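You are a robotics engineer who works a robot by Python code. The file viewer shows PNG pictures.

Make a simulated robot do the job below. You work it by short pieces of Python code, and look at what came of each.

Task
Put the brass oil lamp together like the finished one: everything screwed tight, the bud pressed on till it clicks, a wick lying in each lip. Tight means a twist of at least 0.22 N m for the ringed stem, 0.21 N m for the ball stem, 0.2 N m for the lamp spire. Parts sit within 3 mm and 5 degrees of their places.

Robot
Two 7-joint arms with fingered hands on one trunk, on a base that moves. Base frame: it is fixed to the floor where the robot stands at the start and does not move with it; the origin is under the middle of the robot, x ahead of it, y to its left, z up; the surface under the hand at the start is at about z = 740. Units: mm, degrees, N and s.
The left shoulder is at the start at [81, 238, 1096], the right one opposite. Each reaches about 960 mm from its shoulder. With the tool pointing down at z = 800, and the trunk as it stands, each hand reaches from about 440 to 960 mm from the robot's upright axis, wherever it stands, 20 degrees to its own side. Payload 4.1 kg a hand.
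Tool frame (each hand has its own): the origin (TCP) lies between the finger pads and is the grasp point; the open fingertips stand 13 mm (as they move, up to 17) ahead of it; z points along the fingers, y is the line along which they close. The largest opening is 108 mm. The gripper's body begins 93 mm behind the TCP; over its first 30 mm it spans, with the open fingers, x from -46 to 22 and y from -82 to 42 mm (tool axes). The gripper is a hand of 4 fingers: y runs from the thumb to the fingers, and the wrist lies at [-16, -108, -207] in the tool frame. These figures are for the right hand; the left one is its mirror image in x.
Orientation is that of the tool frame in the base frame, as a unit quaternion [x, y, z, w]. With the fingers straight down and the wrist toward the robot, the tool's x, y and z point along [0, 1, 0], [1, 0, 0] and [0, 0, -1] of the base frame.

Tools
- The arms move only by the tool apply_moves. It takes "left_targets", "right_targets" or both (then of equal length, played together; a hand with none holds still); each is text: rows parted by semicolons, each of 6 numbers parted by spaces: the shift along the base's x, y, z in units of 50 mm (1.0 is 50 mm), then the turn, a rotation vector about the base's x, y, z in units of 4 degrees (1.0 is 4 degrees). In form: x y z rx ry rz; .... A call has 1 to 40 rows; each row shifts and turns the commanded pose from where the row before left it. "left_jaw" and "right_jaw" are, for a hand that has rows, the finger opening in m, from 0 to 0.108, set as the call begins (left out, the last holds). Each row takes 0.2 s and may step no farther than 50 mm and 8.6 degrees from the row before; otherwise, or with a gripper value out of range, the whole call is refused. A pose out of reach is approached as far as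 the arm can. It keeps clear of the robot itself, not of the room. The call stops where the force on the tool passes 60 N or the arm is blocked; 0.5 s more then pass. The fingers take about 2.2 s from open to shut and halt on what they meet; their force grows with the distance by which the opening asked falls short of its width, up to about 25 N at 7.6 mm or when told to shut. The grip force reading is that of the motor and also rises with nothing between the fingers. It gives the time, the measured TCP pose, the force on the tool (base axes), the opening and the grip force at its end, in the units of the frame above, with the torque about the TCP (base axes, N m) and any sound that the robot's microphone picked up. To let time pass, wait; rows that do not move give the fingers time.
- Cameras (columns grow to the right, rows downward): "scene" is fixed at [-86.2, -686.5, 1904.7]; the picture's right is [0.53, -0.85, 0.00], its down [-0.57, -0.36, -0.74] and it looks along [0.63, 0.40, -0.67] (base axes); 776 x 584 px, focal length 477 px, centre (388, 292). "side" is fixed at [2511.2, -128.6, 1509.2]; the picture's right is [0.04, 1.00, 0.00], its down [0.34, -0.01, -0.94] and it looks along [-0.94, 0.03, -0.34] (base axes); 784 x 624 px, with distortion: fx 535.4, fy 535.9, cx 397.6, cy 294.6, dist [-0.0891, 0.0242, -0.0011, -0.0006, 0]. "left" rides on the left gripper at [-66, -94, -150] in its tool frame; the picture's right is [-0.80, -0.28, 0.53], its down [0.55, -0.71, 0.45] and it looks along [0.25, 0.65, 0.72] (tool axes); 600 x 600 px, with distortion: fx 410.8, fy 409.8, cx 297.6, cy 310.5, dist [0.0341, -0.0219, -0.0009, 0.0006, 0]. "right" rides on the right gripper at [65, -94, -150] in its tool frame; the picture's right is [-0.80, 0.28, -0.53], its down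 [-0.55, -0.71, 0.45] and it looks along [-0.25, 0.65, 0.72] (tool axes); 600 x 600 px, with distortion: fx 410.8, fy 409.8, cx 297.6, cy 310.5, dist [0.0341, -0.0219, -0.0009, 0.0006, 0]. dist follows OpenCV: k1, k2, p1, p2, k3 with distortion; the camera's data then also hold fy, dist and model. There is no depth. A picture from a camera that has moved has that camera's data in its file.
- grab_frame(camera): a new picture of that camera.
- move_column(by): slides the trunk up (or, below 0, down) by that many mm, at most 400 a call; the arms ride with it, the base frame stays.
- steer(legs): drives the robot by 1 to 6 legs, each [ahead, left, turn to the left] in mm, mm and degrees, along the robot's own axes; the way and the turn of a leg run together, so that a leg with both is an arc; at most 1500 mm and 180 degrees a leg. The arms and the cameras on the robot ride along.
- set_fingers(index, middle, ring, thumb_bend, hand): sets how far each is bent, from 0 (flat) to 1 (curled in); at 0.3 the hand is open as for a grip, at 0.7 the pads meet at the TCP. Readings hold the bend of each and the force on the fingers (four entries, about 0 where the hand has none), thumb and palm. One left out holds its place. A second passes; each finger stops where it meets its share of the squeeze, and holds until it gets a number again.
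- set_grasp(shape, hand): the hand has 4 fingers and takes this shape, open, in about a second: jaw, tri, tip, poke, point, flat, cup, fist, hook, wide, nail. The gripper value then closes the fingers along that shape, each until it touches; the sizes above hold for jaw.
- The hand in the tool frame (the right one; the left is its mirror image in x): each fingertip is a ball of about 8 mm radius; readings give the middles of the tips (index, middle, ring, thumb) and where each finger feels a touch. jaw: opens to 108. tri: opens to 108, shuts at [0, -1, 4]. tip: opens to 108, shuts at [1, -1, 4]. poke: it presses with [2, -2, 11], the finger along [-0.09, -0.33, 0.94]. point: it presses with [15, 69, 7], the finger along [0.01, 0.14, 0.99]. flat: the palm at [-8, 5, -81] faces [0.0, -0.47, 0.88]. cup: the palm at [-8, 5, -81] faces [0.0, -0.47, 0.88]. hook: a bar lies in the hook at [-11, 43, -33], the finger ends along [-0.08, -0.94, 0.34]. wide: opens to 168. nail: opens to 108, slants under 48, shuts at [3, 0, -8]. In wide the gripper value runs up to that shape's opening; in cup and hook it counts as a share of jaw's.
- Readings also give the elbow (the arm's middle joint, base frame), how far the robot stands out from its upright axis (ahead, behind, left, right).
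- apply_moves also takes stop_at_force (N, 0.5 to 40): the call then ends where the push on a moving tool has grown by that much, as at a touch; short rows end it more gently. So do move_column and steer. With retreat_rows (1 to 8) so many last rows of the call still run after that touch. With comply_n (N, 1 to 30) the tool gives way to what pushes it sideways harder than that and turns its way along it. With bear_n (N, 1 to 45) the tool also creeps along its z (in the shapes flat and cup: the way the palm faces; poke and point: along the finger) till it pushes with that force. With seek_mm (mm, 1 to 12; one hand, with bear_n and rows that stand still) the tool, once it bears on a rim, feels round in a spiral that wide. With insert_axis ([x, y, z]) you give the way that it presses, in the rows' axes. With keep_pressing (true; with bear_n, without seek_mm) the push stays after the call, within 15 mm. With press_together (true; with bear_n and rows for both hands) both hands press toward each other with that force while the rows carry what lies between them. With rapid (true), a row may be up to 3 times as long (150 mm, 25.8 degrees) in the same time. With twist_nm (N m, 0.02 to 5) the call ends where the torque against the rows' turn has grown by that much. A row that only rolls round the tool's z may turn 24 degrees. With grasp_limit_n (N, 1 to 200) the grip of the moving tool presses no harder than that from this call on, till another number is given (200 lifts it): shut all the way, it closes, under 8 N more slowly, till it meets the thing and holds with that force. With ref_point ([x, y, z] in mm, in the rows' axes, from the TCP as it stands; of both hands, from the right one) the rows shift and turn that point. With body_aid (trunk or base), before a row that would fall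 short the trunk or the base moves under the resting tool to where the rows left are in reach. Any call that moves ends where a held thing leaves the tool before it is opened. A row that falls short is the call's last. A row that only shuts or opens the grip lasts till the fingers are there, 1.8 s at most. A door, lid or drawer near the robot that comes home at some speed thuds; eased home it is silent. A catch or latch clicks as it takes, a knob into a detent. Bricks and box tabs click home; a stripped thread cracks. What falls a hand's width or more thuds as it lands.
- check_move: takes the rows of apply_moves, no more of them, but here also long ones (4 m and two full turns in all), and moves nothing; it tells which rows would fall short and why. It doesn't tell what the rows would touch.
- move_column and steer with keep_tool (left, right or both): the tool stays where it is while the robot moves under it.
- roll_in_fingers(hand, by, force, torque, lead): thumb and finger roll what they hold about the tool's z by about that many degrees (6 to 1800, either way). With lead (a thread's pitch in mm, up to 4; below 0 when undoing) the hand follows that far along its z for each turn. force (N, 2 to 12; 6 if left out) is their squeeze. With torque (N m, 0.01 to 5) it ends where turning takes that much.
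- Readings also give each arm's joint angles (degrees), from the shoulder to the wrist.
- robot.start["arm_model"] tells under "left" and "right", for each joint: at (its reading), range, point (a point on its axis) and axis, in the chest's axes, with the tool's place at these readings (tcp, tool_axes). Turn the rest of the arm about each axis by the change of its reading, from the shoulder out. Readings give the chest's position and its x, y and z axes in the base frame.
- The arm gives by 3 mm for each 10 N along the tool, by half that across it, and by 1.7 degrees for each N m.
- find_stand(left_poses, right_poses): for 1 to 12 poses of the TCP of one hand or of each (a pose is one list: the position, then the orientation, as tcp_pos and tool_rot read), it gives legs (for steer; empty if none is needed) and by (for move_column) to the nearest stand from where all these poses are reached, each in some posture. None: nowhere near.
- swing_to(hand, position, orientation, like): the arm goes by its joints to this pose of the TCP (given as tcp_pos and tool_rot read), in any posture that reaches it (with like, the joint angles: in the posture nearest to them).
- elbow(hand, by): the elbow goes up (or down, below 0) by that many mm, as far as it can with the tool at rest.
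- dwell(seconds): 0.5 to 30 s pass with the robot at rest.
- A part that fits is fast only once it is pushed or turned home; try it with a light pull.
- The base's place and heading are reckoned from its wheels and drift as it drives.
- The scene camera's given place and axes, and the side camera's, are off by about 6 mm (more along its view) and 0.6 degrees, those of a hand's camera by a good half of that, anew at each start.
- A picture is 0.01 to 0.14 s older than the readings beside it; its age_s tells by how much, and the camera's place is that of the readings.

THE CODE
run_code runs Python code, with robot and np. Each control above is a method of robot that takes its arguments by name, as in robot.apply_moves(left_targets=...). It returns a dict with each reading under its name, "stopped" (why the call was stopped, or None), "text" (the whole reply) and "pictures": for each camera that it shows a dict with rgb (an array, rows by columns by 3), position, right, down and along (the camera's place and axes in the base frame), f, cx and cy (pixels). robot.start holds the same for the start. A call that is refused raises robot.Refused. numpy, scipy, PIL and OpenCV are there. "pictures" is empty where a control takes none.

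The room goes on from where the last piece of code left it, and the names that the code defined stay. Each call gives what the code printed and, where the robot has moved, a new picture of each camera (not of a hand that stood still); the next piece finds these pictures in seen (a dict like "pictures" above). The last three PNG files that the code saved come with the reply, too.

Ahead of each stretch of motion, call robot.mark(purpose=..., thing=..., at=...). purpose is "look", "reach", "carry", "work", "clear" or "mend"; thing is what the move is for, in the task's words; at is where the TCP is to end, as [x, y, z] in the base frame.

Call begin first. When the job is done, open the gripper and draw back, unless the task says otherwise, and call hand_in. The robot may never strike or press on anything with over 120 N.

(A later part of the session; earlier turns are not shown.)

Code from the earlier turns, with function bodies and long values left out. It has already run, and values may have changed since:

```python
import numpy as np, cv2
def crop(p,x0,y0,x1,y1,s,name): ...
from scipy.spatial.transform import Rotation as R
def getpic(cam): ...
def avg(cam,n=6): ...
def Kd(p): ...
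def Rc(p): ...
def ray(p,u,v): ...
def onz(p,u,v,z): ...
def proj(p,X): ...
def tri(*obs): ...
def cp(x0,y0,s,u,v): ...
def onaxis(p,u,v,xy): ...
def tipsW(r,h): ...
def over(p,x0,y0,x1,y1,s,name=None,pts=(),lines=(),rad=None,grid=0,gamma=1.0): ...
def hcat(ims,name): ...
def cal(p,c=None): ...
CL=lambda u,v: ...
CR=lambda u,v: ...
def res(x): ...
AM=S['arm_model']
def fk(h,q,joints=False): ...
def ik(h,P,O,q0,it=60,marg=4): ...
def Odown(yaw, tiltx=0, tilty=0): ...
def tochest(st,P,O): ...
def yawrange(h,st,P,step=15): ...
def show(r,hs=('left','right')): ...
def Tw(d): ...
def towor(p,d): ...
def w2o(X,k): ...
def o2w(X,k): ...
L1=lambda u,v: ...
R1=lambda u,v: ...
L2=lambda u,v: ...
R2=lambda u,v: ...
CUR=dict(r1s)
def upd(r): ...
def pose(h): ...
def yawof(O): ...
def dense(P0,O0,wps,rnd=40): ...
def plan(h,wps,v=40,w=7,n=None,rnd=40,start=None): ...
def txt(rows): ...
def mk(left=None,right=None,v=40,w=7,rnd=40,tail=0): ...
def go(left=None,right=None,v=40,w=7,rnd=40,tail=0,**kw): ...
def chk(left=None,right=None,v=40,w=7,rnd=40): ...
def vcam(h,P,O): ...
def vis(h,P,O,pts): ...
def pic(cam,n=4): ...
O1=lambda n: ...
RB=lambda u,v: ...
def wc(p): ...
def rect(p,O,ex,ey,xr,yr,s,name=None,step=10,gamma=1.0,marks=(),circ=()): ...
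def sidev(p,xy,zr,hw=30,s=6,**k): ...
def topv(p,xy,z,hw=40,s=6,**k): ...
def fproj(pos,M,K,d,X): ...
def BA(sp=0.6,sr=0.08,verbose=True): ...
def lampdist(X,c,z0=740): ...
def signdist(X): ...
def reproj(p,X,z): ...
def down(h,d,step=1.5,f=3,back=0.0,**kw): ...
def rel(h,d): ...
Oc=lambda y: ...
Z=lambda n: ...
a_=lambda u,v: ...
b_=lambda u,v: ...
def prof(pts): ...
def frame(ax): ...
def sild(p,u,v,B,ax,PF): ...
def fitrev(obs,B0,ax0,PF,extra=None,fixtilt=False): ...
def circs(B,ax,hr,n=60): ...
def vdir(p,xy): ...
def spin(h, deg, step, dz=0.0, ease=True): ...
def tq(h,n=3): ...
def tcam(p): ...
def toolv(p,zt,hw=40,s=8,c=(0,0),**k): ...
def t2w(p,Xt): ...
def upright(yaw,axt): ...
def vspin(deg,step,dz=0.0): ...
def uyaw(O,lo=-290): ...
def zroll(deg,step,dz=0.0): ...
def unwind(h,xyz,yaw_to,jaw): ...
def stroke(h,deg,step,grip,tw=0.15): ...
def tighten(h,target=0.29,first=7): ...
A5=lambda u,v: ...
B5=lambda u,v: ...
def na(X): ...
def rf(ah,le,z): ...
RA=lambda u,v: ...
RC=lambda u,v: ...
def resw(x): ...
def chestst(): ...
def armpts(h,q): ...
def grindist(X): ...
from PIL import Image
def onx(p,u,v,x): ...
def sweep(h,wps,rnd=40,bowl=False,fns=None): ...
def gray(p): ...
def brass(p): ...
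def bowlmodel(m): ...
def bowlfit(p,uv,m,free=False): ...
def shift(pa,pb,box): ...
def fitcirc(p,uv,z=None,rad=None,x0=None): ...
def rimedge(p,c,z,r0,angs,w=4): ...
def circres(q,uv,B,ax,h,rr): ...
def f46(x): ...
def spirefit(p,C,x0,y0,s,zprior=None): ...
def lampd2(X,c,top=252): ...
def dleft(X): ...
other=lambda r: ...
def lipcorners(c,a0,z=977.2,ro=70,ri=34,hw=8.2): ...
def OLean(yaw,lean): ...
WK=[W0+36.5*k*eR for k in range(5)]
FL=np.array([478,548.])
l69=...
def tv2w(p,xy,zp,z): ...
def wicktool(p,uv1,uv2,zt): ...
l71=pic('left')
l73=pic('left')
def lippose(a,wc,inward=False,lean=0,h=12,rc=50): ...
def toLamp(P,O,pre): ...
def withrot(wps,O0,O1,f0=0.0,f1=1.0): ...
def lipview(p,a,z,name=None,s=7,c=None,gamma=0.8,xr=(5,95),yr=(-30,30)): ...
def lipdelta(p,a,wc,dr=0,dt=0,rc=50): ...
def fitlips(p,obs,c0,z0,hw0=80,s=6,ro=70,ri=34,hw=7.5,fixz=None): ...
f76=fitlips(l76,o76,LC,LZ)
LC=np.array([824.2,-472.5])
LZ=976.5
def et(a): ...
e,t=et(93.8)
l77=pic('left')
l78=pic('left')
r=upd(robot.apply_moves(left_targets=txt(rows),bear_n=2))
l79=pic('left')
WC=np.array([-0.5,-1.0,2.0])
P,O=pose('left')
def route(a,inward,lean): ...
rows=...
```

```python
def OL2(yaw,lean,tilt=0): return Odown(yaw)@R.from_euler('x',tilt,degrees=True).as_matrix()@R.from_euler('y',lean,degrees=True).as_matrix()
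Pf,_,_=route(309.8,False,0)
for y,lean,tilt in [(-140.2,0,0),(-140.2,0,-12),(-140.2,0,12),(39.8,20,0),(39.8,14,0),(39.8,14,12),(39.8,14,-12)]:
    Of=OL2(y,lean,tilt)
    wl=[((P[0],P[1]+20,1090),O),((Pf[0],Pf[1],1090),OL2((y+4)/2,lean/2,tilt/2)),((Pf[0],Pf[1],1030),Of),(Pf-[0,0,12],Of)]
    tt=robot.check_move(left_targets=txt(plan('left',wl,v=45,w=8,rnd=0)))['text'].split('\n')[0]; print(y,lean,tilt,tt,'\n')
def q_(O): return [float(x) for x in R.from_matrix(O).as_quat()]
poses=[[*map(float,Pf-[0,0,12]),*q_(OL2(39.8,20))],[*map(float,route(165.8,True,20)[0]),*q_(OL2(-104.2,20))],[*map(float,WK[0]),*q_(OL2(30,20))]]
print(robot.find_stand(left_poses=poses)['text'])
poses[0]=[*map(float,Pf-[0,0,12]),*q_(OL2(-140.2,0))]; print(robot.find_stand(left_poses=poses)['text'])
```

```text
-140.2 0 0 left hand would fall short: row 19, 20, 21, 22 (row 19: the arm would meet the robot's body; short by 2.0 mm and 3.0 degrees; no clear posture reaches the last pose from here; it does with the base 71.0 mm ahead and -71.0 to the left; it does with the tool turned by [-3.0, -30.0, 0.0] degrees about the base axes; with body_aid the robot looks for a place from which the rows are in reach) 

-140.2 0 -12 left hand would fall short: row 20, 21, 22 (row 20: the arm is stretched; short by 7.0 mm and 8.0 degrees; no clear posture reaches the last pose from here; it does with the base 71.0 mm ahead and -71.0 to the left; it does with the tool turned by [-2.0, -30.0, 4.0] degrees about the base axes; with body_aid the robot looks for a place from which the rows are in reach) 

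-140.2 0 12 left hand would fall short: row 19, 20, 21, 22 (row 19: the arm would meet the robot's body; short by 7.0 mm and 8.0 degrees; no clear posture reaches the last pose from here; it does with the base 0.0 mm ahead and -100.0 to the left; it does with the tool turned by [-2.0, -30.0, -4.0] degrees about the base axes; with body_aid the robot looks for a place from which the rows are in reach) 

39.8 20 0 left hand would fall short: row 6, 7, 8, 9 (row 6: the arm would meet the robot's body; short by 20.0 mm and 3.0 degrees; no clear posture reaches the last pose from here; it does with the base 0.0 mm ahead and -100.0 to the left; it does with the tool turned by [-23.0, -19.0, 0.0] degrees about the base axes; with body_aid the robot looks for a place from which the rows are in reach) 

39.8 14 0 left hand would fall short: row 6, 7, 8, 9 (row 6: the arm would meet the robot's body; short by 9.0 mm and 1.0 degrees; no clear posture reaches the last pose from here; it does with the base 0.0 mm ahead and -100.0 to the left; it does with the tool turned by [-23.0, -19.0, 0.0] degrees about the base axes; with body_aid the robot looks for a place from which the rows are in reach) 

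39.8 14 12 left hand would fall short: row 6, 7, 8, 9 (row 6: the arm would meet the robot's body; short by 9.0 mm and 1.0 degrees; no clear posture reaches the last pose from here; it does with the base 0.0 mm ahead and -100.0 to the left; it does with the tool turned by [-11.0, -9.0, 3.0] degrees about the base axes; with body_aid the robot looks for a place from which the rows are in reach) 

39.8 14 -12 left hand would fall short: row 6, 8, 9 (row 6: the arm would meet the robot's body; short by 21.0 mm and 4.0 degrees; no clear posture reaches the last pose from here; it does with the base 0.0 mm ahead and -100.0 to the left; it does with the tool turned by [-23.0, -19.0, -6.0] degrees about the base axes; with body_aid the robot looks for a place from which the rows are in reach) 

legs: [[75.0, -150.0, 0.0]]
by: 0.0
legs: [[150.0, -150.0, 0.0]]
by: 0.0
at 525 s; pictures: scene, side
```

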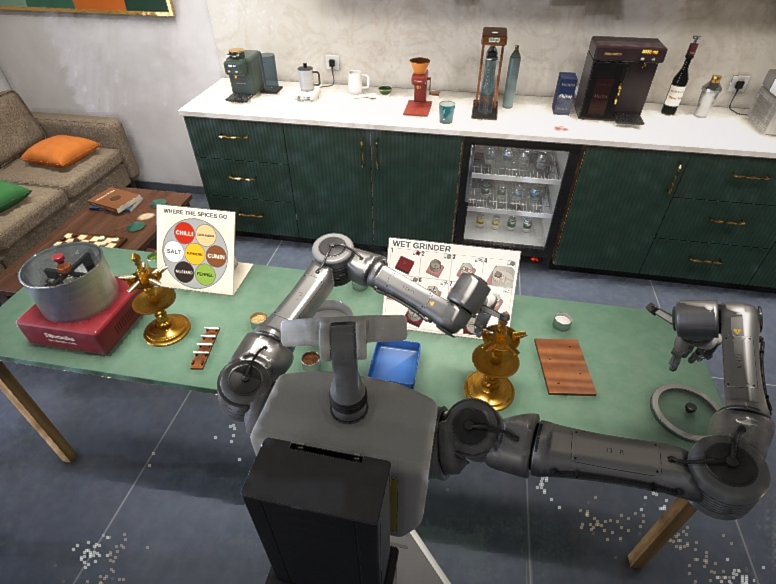

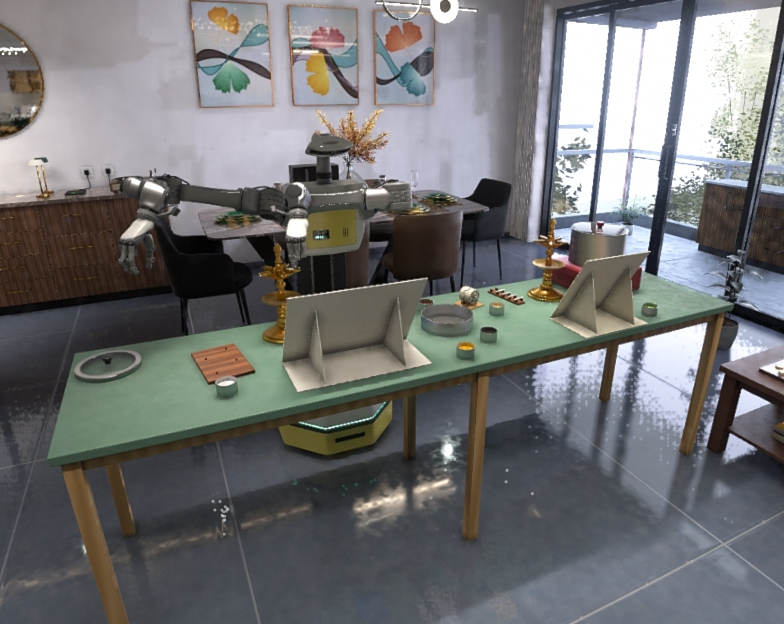

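```python
eR=np.array([np.cos(np.radians(30)),np.sin(np.radians(30)),0]); eW=np.array([-eR[1],eR[0],0]); RO=np.array([433.,339.,0])
def rackview(p,z,name=None,s=6,xr=(-20,170),yr=(-35,35)): return rect(cal(p),(RO[0],RO[1],z),eR,eW,xr,yr,s,name=name,step=10,gamma=1.0)
ims=[rackview(p,759.5) for p in (l69,l71,l73)]
o=Image.new('RGB',(ims[0].width,3*ims[0].height)); [o.paste(im,(0,i*im.height)) for i,im in enumerate(ims)]; o.save('a.png')
for p in (l69,l71,l73): print(np.round(t2w(p,(0,0,0)),1),p['tcp'][0])
```

```text
[430.5 339.  806.7] [431.5 339.1 807.7]
[433.8 339.1 762. ] [433.4 339.1 761.6]
[434.3 339.7 786.1] [433.4 339.7 786.2]
at 525 s; pictures: a.png
```

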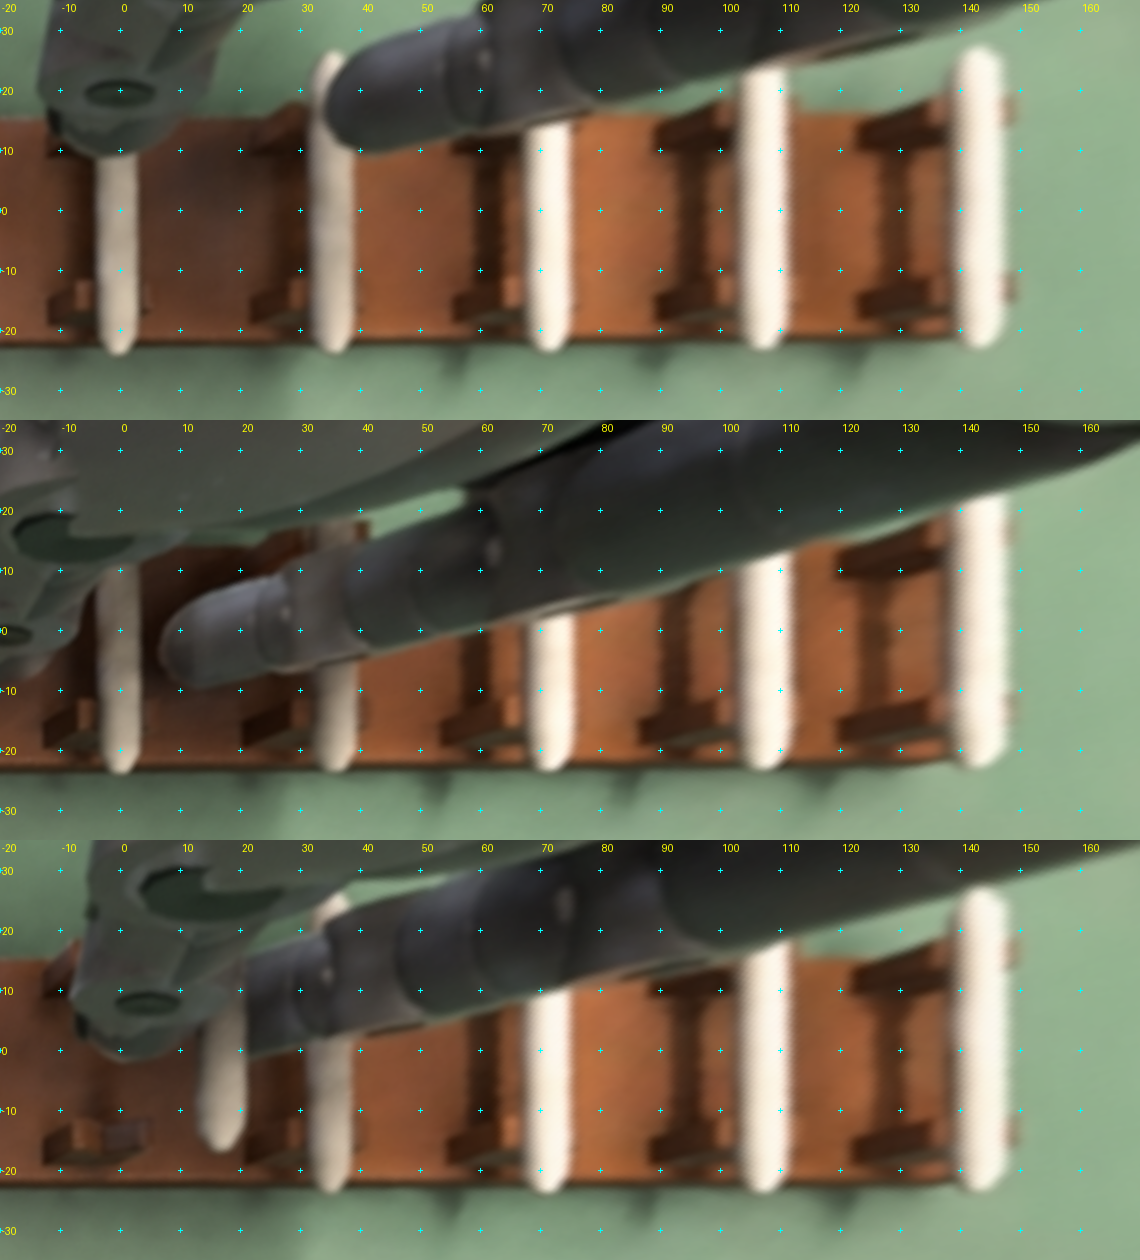

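```python
WKC=[RO+(-0.2+35.9*k)*eR+1.4*eW+[0,0,759.4] for k in range(5)]
PINCH=np.array([-0.6,-1.2,2.9])
def rackpose(k,lean=0):
    O=OLean(30,lean); return WKC[k]-O@PINCH,O
Pg,Og=rackpose(1); P,O=pose('left'); print(Pg)
wl=[(P+[0,2,22],O),((812,-330,1040),Odown(6)),((770,-30,1025),Odown(14)),((665,215,940),Odown(24)),(Pg+[8,-3,75],Og),(Pg+[0,0,16],Og)]
def runpath(wl,extra=(),v=44,rnd=45,pre=0,**kw):
    rows=plan('left',wl,v=v,rnd=rnd)
    if pre: rows=np.vstack([np.zeros((pre,6)),rows])
    if len(extra): rows=np.vstack([rows,np.hstack([np.array(extra)/50,np.zeros((len(extra),3))])])
    assert len(rows)<=40,len(rows)
    tt=robot.check_move(left_targets=txt(rows))['text']
    if not tt.startswith('every row'): print(tt); return None
    r=upd(robot.apply_moves(left_targets=txt(rows),**kw)); show(r,['left']); 
    if other(r): print(other(r))
    return r
robot.mark(purpose='reach',thing='wick',at=[float(x) for x in Pg])
r=runpath(wl,extra=[[0,0,-7],[0,0,-5.5],[0,0,-3.5]],left_jaw=0.019)
l80=pic('left')
hcat([toolv(l80,2.9,hw=35,s=9,step=5),rackview(l80,759.4,xr=(-20,110))],'a.png'); print(t2w(l80,PINCH),WKC[1])
```

```text
[464.  359.2 762.3]
t 531.2 stopped: None | base [264.7, -375.5, 20.3] chest [263.5, -372.4, 1092.5]
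left tcp [462.4, 360.5, 761.2] yaw 30.2 z [0.002, 0.003, -1.0] F [-0.3, 1.8, 2.5] T [0.04, -0.08, 0.02] gap 20.0 grip 0.1 tip
   ff [2.6, 0.0, 0.0, 0.0, 0.5, 0.1] tips [[0.0, 17.5, 3.8], [9.0, -3.9, -50.6], [26.7, -8.1, -59.8], [-0.3, -17.7, 2.7]] q [45.8, 110.2, -99.9, 107.6, -9.2, -6.9, 116.5] elb [137.5, 225.1, 1204.5]
   extra {'left_touch': [[-2.3, 18.7, 13.0], None, None, [-3.3, -20.9, 12.8]], "left joints allow a turn about the tool's z of": [0.0, -130.0]}
[463.1 359.6 758. ] [463.2 358.1 759.4]
at 531 s; pictures: scene, left, side, a.png
```

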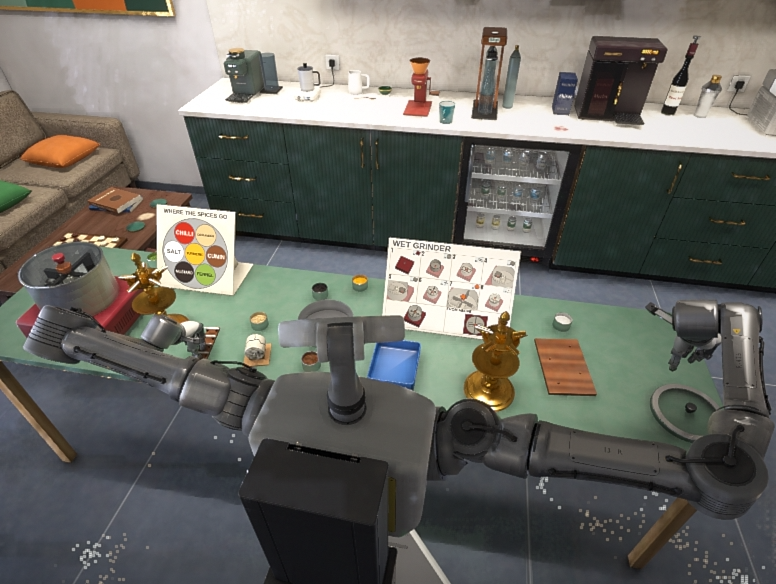

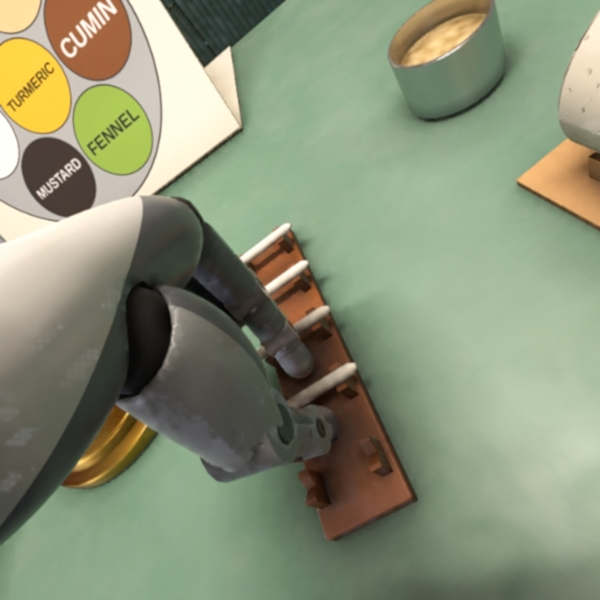

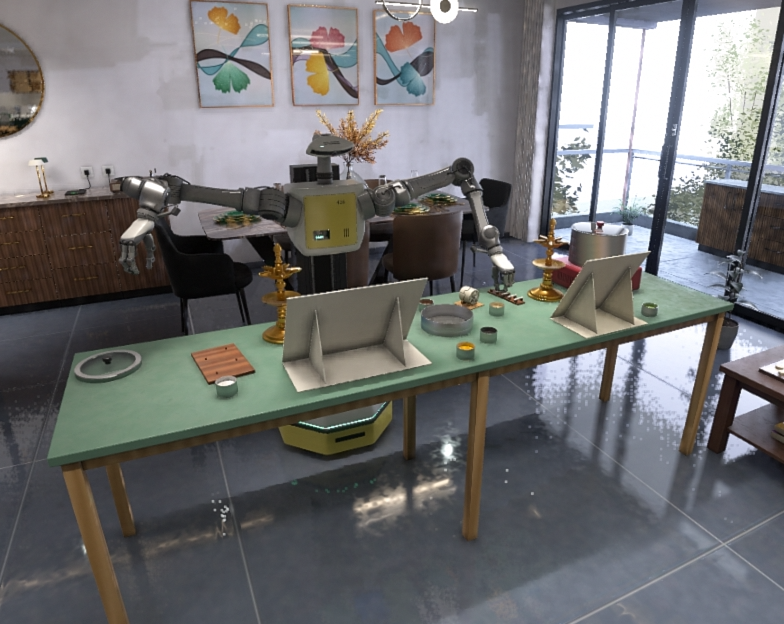

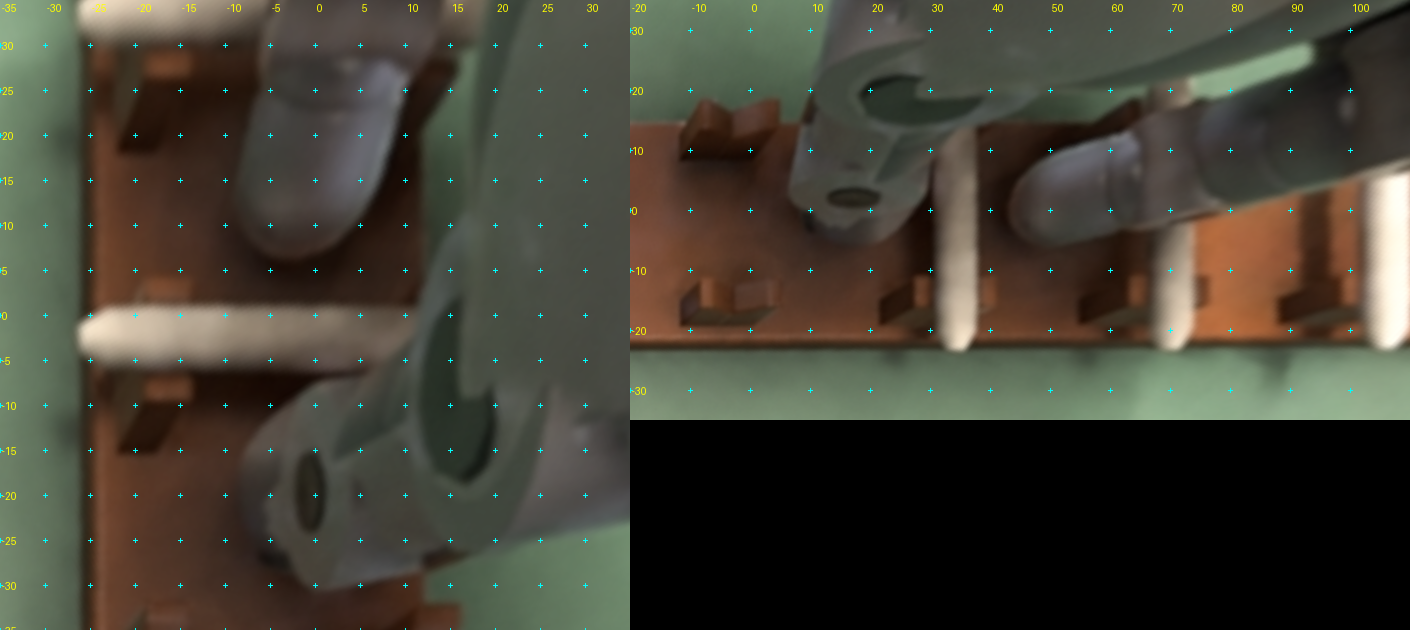

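```python
def pinchlift(dt,name):
    P,O=pose('left'); d=O@np.array(dt,float)
    robot.mark(purpose='reach',thing='wick',at=[float(x) for x in P+d])
    if np.linalg.norm(d)>0.9:
        r=upd(robot.apply_moves(left_targets=txt([[*(d/50),0,0,0]])))
    r=upd(robot.apply_moves(left_targets=Z(1),left_jaw=0.0,grasp_limit_n=6)); show(r,['left'])
    pa=pic('left'); ff=r['left_finger forces']
    if ff[0]>2 and ff[4]>2:
        robot.mark(purpose='carry',thing='wick',at=[float(x) for x in P+d+[0,0,22]])
        r=upd(robot.apply_moves(left_targets=txt([[0,0,k/50,0,0,0] for k in (3,7,8,4)]))); show(r,['left'])
    return pa,pic('left')
l81,l82=pinchlift((-0.7,-1.7,-1.3),'w2')
hcat([toolv(p,2,hw=35,s=9,step=5) for p in (l81,l82)],'a.png')
```

```text
t 533.6 stopped: None | base [264.7, -375.5, 20.3] chest [263.6, -372.2, 1092.4]
left tcp [462.6, 357.1, 761.3] yaw 30.2 z [0.001, 0.002, -1.0] F [0.5, -0.9, 0.2] T [0.01, -0.02, 0.02] gap 6.5 grip 5.5 tip
   ff [4.1, 0.0, 0.1, 0.1, 4.0, 0.0] tips [[-1.7, 6.5, 3.8], [9.1, -4.1, -58.8], [27.4, -8.8, -64.9], [-1.2, -10.5, 1.6]] q [45.7, 110.5, -99.9, 108.3, -8.8, -7.2, 116.0] elb [135.0, 226.0, 1203.5]
   extra {'left_mean force': [-0.07, -0.11, 0.11], 'left_touch': [[-2.3, 2.2, 1.0], None, None, [-1.0, -4.2, 0.2]], 'right_mean force': [-0.19, 0.24, -0.14], "left joints allow a turn about the tool's z of": [0.0, -130.0]}
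t 535.0 stopped: None | base [264.7, -375.5, 20.3] chest [263.6, -372.2, 1092.4]
left tcp [462.3, 356.9, 784.6] yaw 30.2 z [0.001, 0.002, -1.0] F [-0.1, 0.4, 0.3] T [0.01, 0.01, 0.03] gap 2.5 grip 6.2 tip
   ff [4.3, 0.0, 0.1, 0.0, 4.5, 0.1] tips [[-1.7, 6.5, 3.8], [8.8, -1.9, -63.3], [26.7, -3.8, -71.0], [-0.4, -10.0, 3.1]] q [44.0, 113.2, -95.8, 113.0, 7.9, -9.3, 99.8] elb [121.8, 218.6, 1215.3]
   extra {'left_touch': [[-1.8, 1.4, 0.7], None, None, [-1.0, -4.3, 0.5]], "left joints allow a turn about the tool's z of": [350.0, -130.0]}
at 535 s; pictures: scene, left, side, a.png
```

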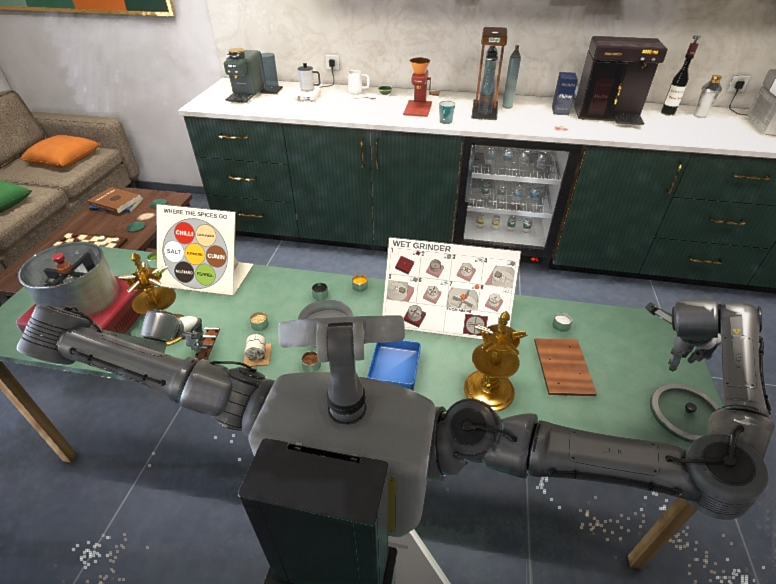

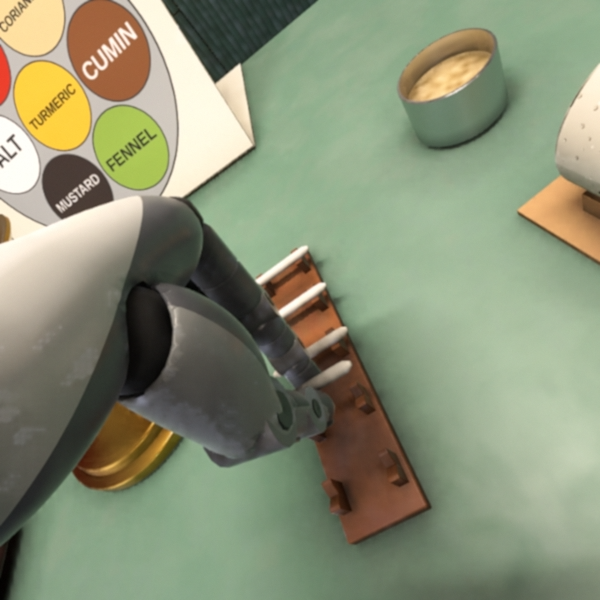

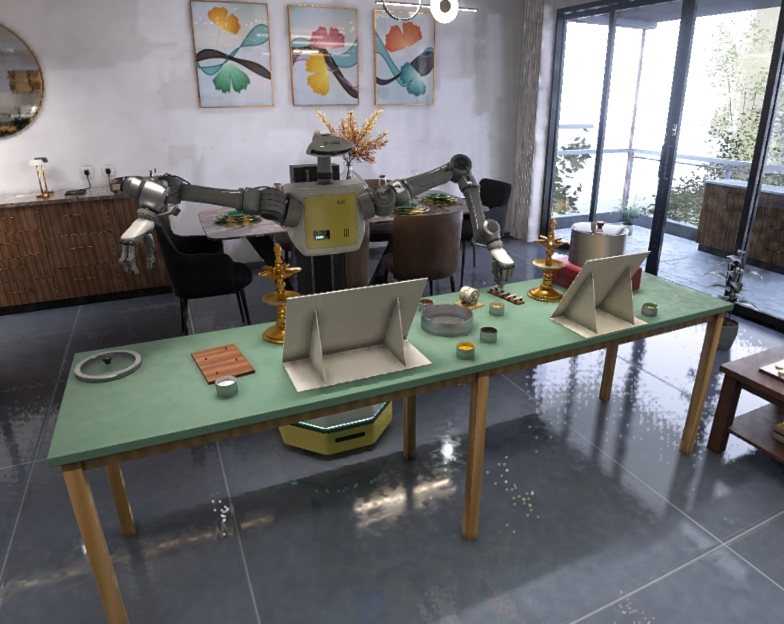

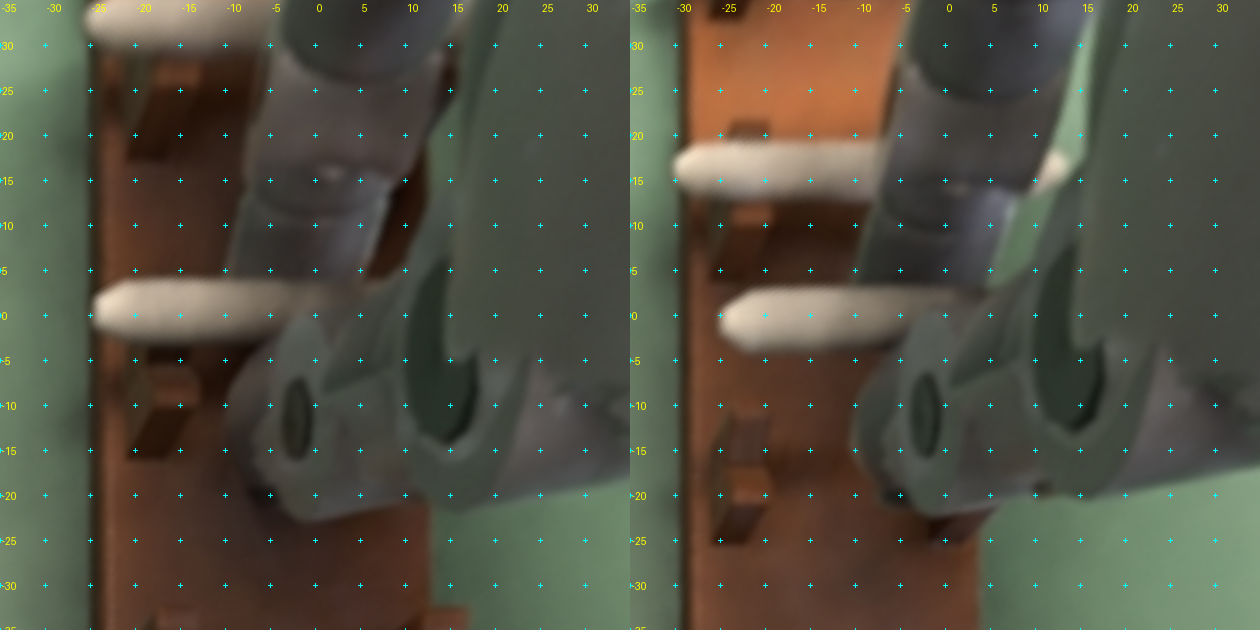

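```python
WC=np.array([-0.6,-1.4,-1.0]); P2,O2=lippose(21.8,WC); print(P2)
wl=[((515,335,880),Odown(24)),((675,205,980),Odown(0)),((790,-30,1030),Odown(-30)),((868,-350,1035),Odown(-62)),(P2,O2)]
sweep('left',wl,rnd=50,fns={'lamp':lambda X:lampd2(X,LC,328),'fin':lambda X:lampdist(X,FL)})
robot.mark(purpose='carry',thing='wick',at=[float(x) for x in P2])
r=runpath(wl,rnd=50)
l83=pic('left')
hcat([toolv(l83,-1,hw=35,s=9,gamma=0.9,step=5),topv(cal(l83),LC,LZ,hw=80,s=6,gamma=0.8,step=20)],'a.png')
```

```text
[ 871.7 -455.  1000.8]
[462. 357. 785.] 30 True [ 43. 113. -95. 113.  10. -10.  98.] ['lamp hand 736 arm 556 bowl 0', 'fin hand 63 arm 132 bowl 0']
[509. 336. 864.] 25 True [ 40. 116. -73. 123.  59. -21.  53.] ['lamp hand 705 arm 557 bowl 0', 'fin hand 81 arm 143 bowl 0']
[570. 290. 914.] 16 True [ 45. 112. -62. 125.  75. -34.  38.] ['lamp hand 657 arm 556 bowl 0', 'fin hand 152 arm 184 bowl 0']
[637. 236. 956.] 6 True [ 52. 102. -54. 124.  83. -46.  30.] ['lamp hand 606 arm 554 bowl 0', 'fin hand 232 arm 240 bowl 0']
[692. 169. 987.] -5 True [ 60.  92. -51. 122.  86. -57.  26.] ['lamp hand 547 arm 553 bowl 0', 'fin hand 298 arm 265 bowl 0']
[ 733.   86. 1005.] -15 True [ 67.  81. -50. 123.  86. -63.  25.] ['lamp hand 453 arm 553 bowl 0', 'fin hand 372 arm 252 bowl 0']
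[ 774.    2. 1023.] -26 True [ 73.  69. -51. 120.  87. -67.  23.] ['lamp hand 363 arm 493 bowl 0', 'fin hand 451 arm 238 bowl 0']
[ 804.  -87. 1031.] -36 True [ 79.  58. -53. 116.  87. -69.  21.] ['lamp hand 273 arm 426 bowl 0', 'fin hand 530 arm 260 bowl 0']
[ 827. -180. 1032.] -45 True [ 83.  46. -55. 112.  87. -69.  19.] ['lamp hand 182 arm 357 bowl 0', 'fin hand 612 arm 309 bowl 0']
[ 849. -272. 1034.] -54 True [ 88.  34. -57. 103.  88. -69.  14.] ['lamp hand 97 arm 283 bowl 0', 'fin hand 698 arm 381 bowl 0']
[ 867. -364. 1028.] -63 True [ 92.  21. -58.  92.  90. -68.   7.] ['lamp hand 38 arm 209 bowl 0', 'fin hand 783 arm 463 bowl 0']
[ 872. -455. 1001.] -68 True [ 94.  10. -60.  82.  89. -65.   2.] ['lamp hand 9 arm 129 bowl 0', 'fin hand 860 arm 532 bowl 0']
t 541.4 stopped: None | base [264.7, -375.6, 20.3] chest [266.7, -374.7, 1097.4]
left tcp [873.5, -454.5, 1002.0] yaw -68.6 z [0.001, -0.004, -1.0] F [-0.6, 0.1, 0.4] T [-0.03, 0.03, 0.01] gap 2.2 grip 6.1 tip
   ff [3.6, 0.1, 0.0, 0.0, 3.7, 0.0] tips [[-2.2, 5.9, 4.2], [8.8, -1.9, -63.3], [26.7, -3.8, -71.0], [-0.4, -10.0, 3.1]] q [96.6, 11.3, -63.7, 83.1, 91.7, -61.6, 2.6] elb [649.3, -71.3, 1154.0]
   extra {'left_touch': [[-2.9, 1.4, 0.7], None, None, [-0.7, -4.6, -0.1]], "left joints allow a turn about the tool's z of": [50.0, -120.0]}
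at 541 s; pictures: scene, left, side, a.png
```

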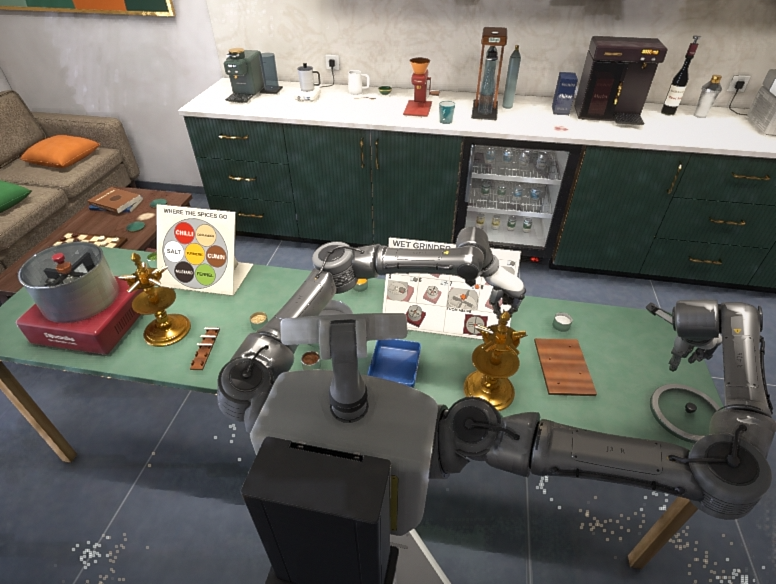

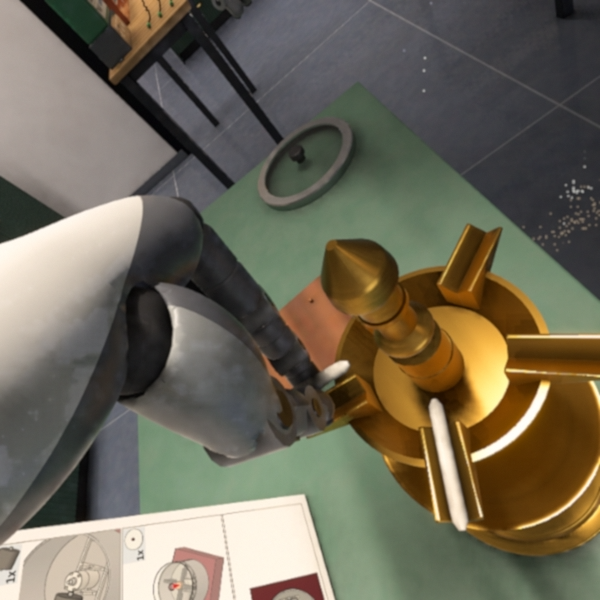

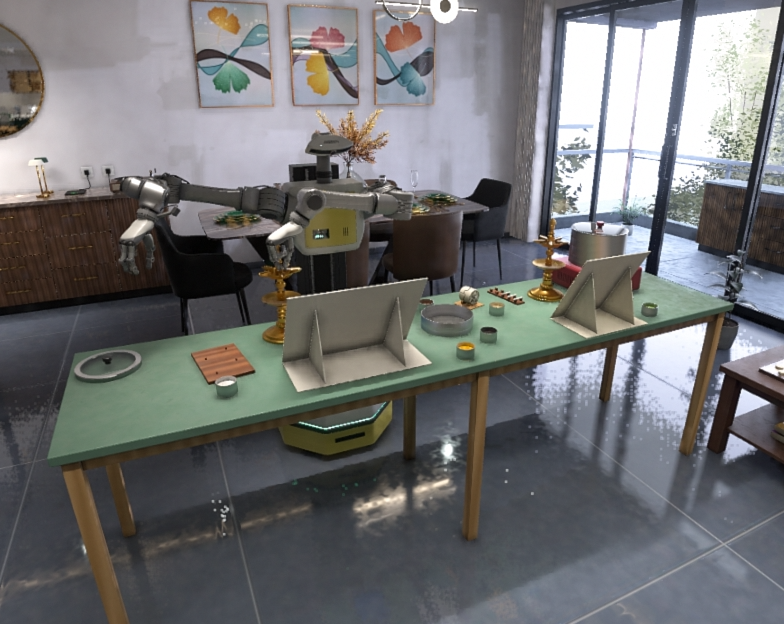

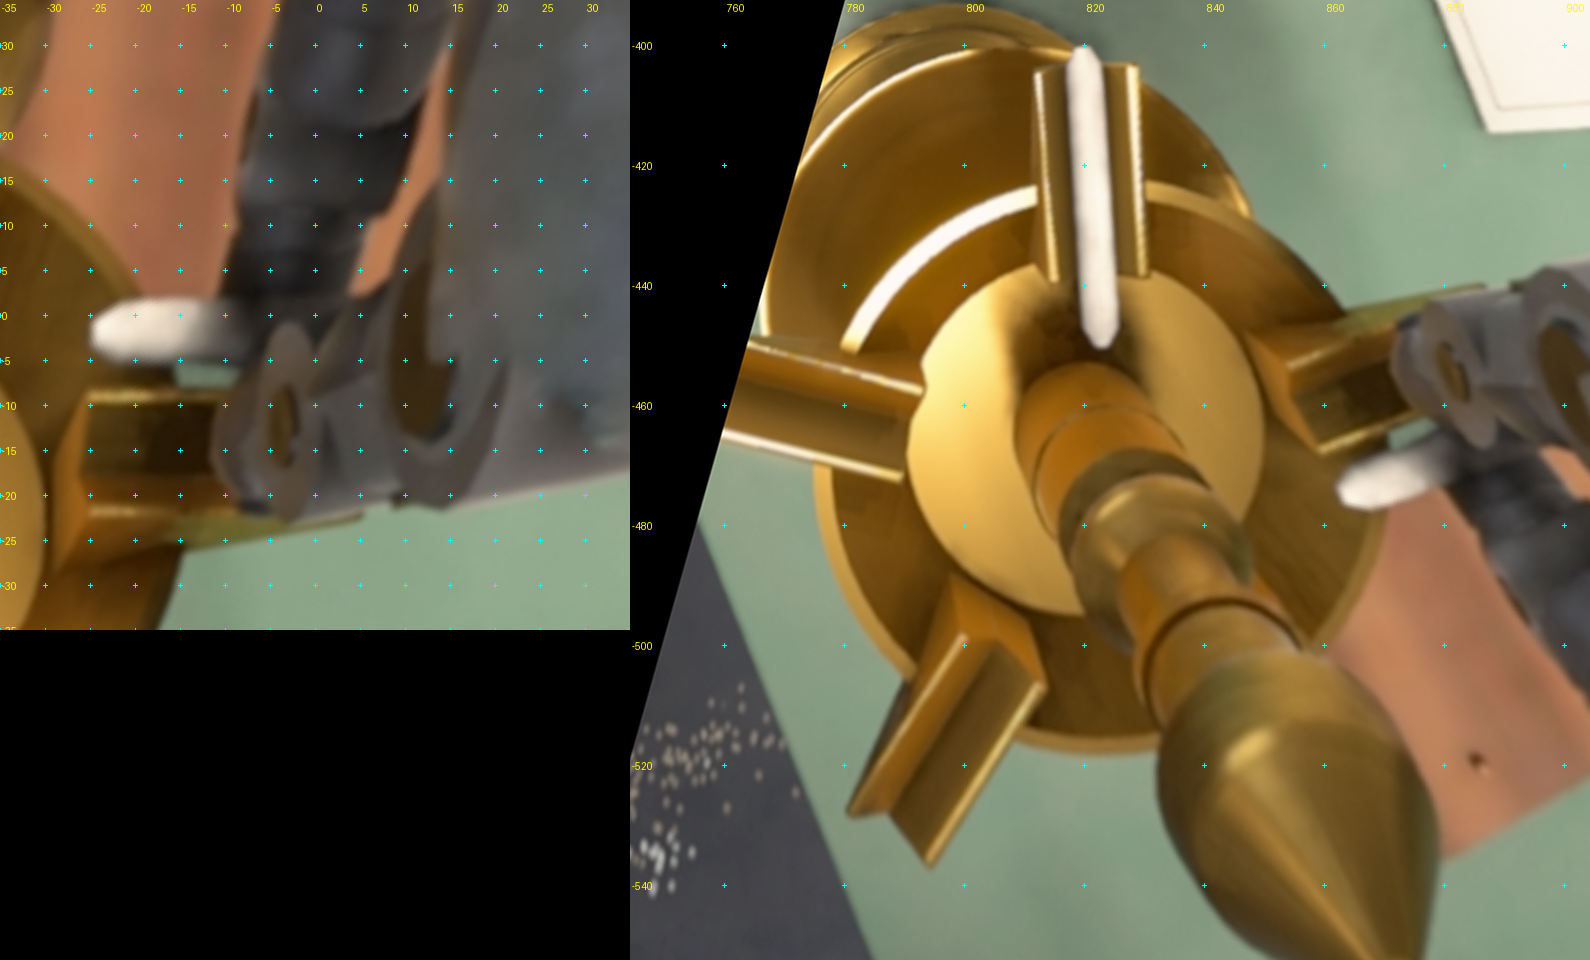

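```python
o83=[(0,'o',1,(1037,70)),(0,'o',-1,(1133,64)),(0,'i',1,(1055,281)),(0,'i',-1,(1143,276)),(1,'i',-1,(923,392)),(1,'i',1,(903,479)),(2,'i',-1,(964,635)),(2,'i',1,(1044,686)),(2,'o',-1,(849,814)),(2,'o',1,(930,866)),(4,'i',1,(1290,367)),(4,'i',-1,(1322,451))]
o83=[(k,a,b,(u-630,v)) for k,a,b,(u,v) in o83]
f83=fitlips(l83,o83,LC,LZ)
def lipdelta(p,f,k,wc,rc=50.2,gap=10.2):
    e,t=et(f[3]+72*k); X=t2w(p,wc); T=np.array([f[0],f[1],0])+rc*e; d=T-X; tip=t2w(p,(-1.2,-1.8,3.6)); d[2]=f[2]+gap-tip[2]
    ax=t2w(p,(1,0,0))-t2w(p,(0,0,0)); print('wick',np.round(X,1),'tip z %.1f'%tip[2],'delta',np.round(d,1),'radial %.1f lateral %.1f'%(d@e,d@t),'tool x dir %.1f'%np.degrees(np.arctan2(ax[1],ax[0]))); return d
def lower(d):
    robot.mark(purpose='carry',thing='wick',at=[float(x) for x in pose('left')[0]+d])
    w=np.array([.3,.35,.22,.13]); rows=np.hstack([np.outer(w,d)/50,np.zeros((4,3))])
    r=upd(robot.apply_moves(left_targets=txt(rows),stop_at_force=2)); show(r,['left']); return r
WC=np.array([-0.1,-1.8,-1.0]); d=lipdelta(l83,f83,4,WC)
lower(d); l84=pic('left')
hcat([toolv(l84,-1,hw=35,s=9,gamma=0.9,step=5),topv(cal(l84),LC,LZ,hw=80,s=6,gamma=0.8,step=20)],'a.png')
```

```text
[ 824.8 -473.5  976.3   93.8   34.5    7.7] rms 0.53
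wick [ 873.1 -453.6 1002.5] tip z 997.9 delta [ -1.7  -1.2 -11.4] radial -2.0 lateral -0.5 tool x dir 21.5
t 542.4 stopped: None | base [264.7, -375.5, 20.3] chest [266.8, -374.7, 1097.3]
left tcp [871.5, -455.7, 990.8] yaw -68.6 z [0.001, -0.006, -1.0] F [0.1, -0.9, 0.0] T [0.03, 0.02, -0.01] gap 2.2 grip 6.0 tip
   ff [4.3, 0.1, 0.1, 0.1, 3.7, 0.1] tips [[-2.2, 5.9, 4.2], [8.8, -1.9, -63.3], [26.7, -3.8, -71.0], [-0.4, -10.0, 3.1]] q [95.6, 11.3, -64.4, 84.1, 90.6, -60.8, 3.2] elb [647.0, -66.4, 1148.0]
   extra {'left_touch': [[-2.1, 2.2, 1.8], None, None, [-0.5, -3.7, -0.6]], "left joints allow a turn about the tool's z of": [50.0, -120.0]}
at 542 s; pictures: scene, left, side, a.png
```

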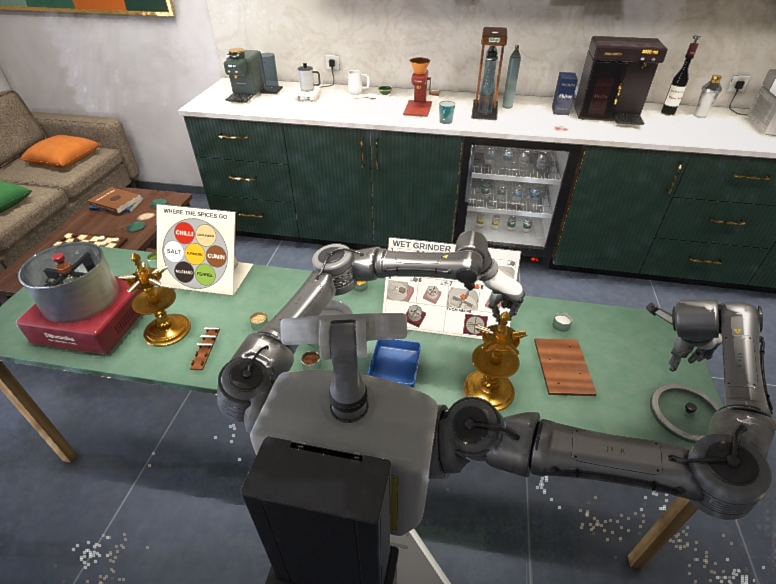

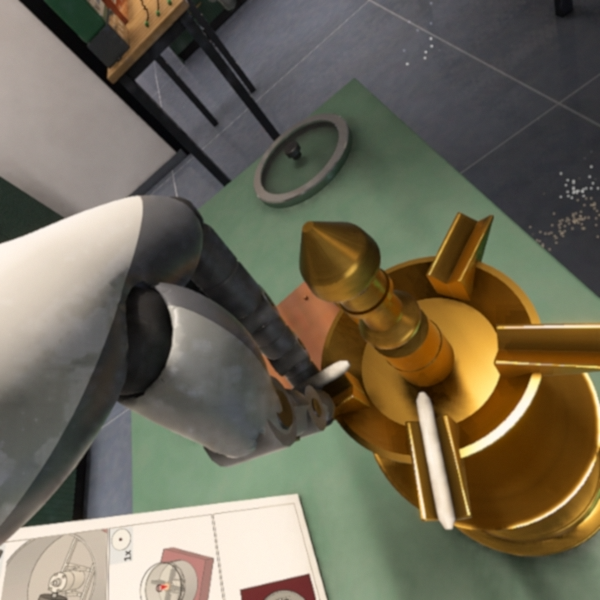

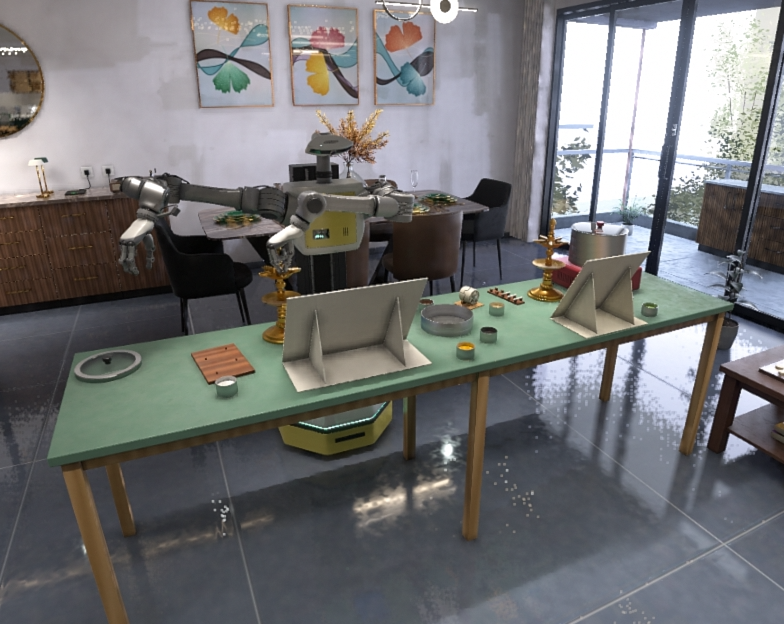

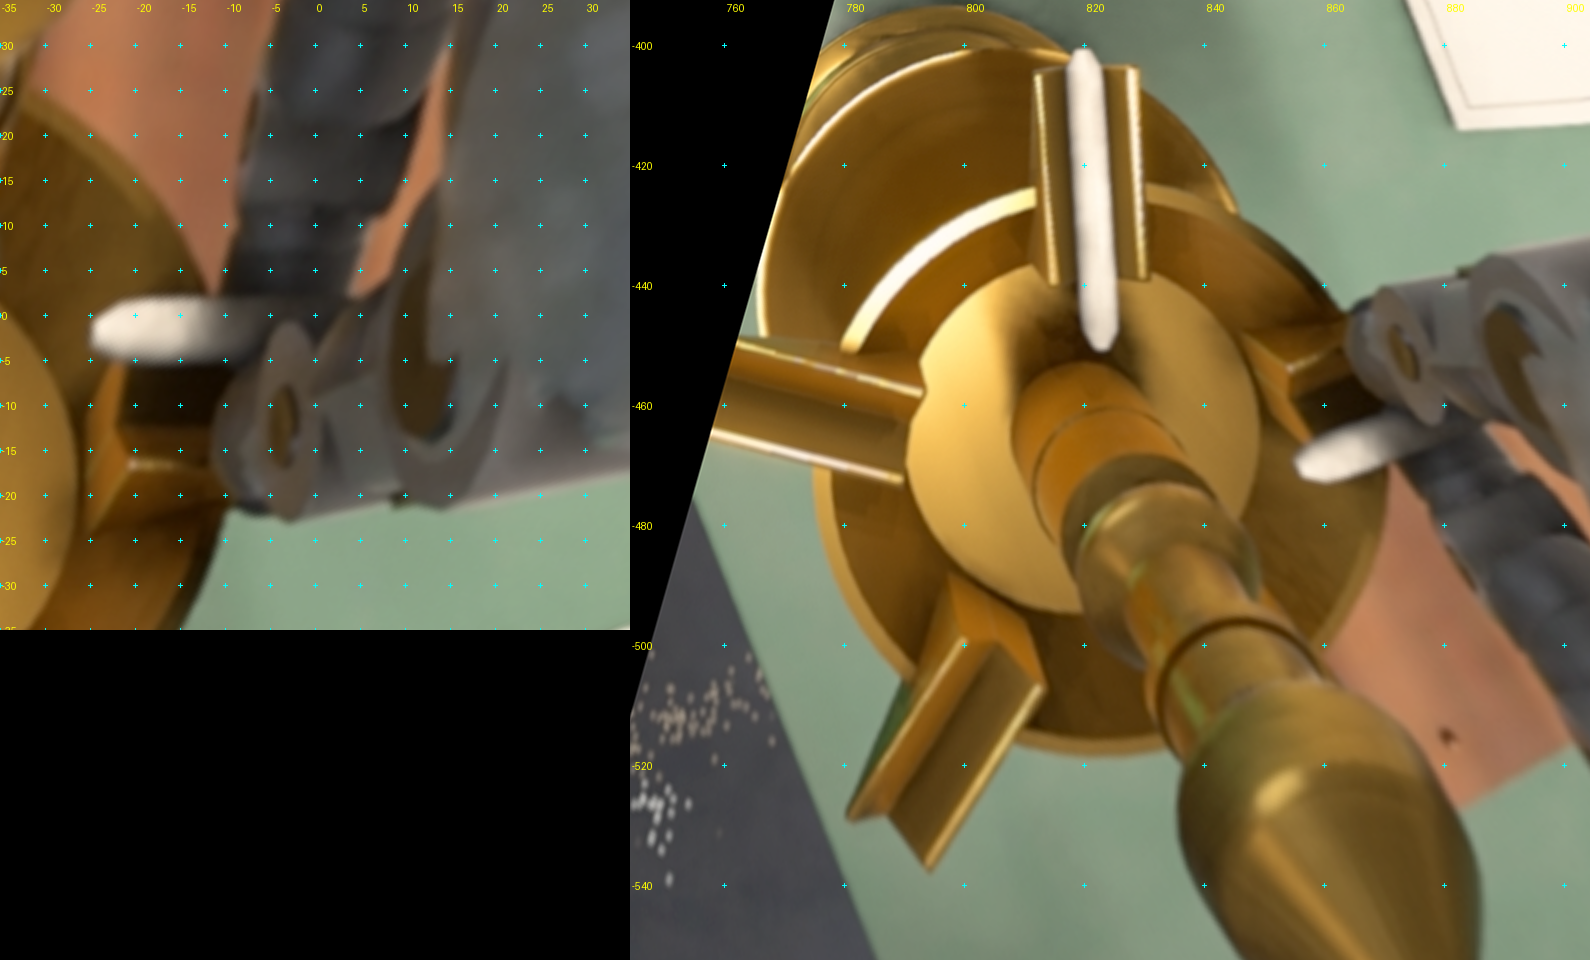

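```python
f84=f83.copy(); f84[0]-=0.1; f84[1]-=0.35
d=lipdelta(l84,f84,4,WC)
def release(up=(5,9,7),jaw=0.019,dirv=(0,0,1)):
    robot.mark(purpose='clear',thing='wick',at=[float(x) for x in pose('left')[0]+np.array(dirv)*sum(up)])
    rows=np.array([[0]*6]*3+[[*(np.array(dirv)*k/50),0,0,0] for k in up])
    r=upd(robot.apply_moves(left_targets=txt(rows),left_jaw=jaw)); show(r,['left']); print(other(r)); return r
if np.linalg.norm(d[:2])<1.3:
    release(); l85=pic('left')
    hcat([lipview(cal(l85),21.8,975.5,c=f84[:2],s=10,xr=(10,80),yr=(-25,25)),topv(cal(l85),LC,LZ,hw=80,s=5,gamma=0.8,step=20)],'a.png')
```

```text
wick [ 871.2 -454.3  991.8] tip z 987.2 delta [ 0.1 -0.9 -0.7] radial -0.2 lateral -0.8 tool x dir 21.4
t 545.0 stopped: None | base [264.7, -375.5, 20.3] chest [266.8, -374.8, 1097.3]
left tcp [870.9, -456.7, 1012.2] yaw -68.6 z [0.001, -0.004, -1.0] F [0.0, 0.1, -0.5] T [0.0, -0.01, 0.03] gap 19.2 grip 0.0 tip
   ff [0.0, 0.0, 0.0, 0.0, 0.0, 0.1] tips [[-0.9, 17.0, 4.7], [8.9, -3.3, -50.8], [26.3, -8.0, -60.5], [-0.1, -17.3, 2.7]] q [97.2, 11.5, -62.9, 83.2, 92.0, -62.4, 3.0] elb [644.4, -66.9, 1158.9]
   extra {"left joints allow a turn about the tool's z of": [50.0, -120.0]}
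[]
at 545 s; pictures: scene, left, side, a.png
```

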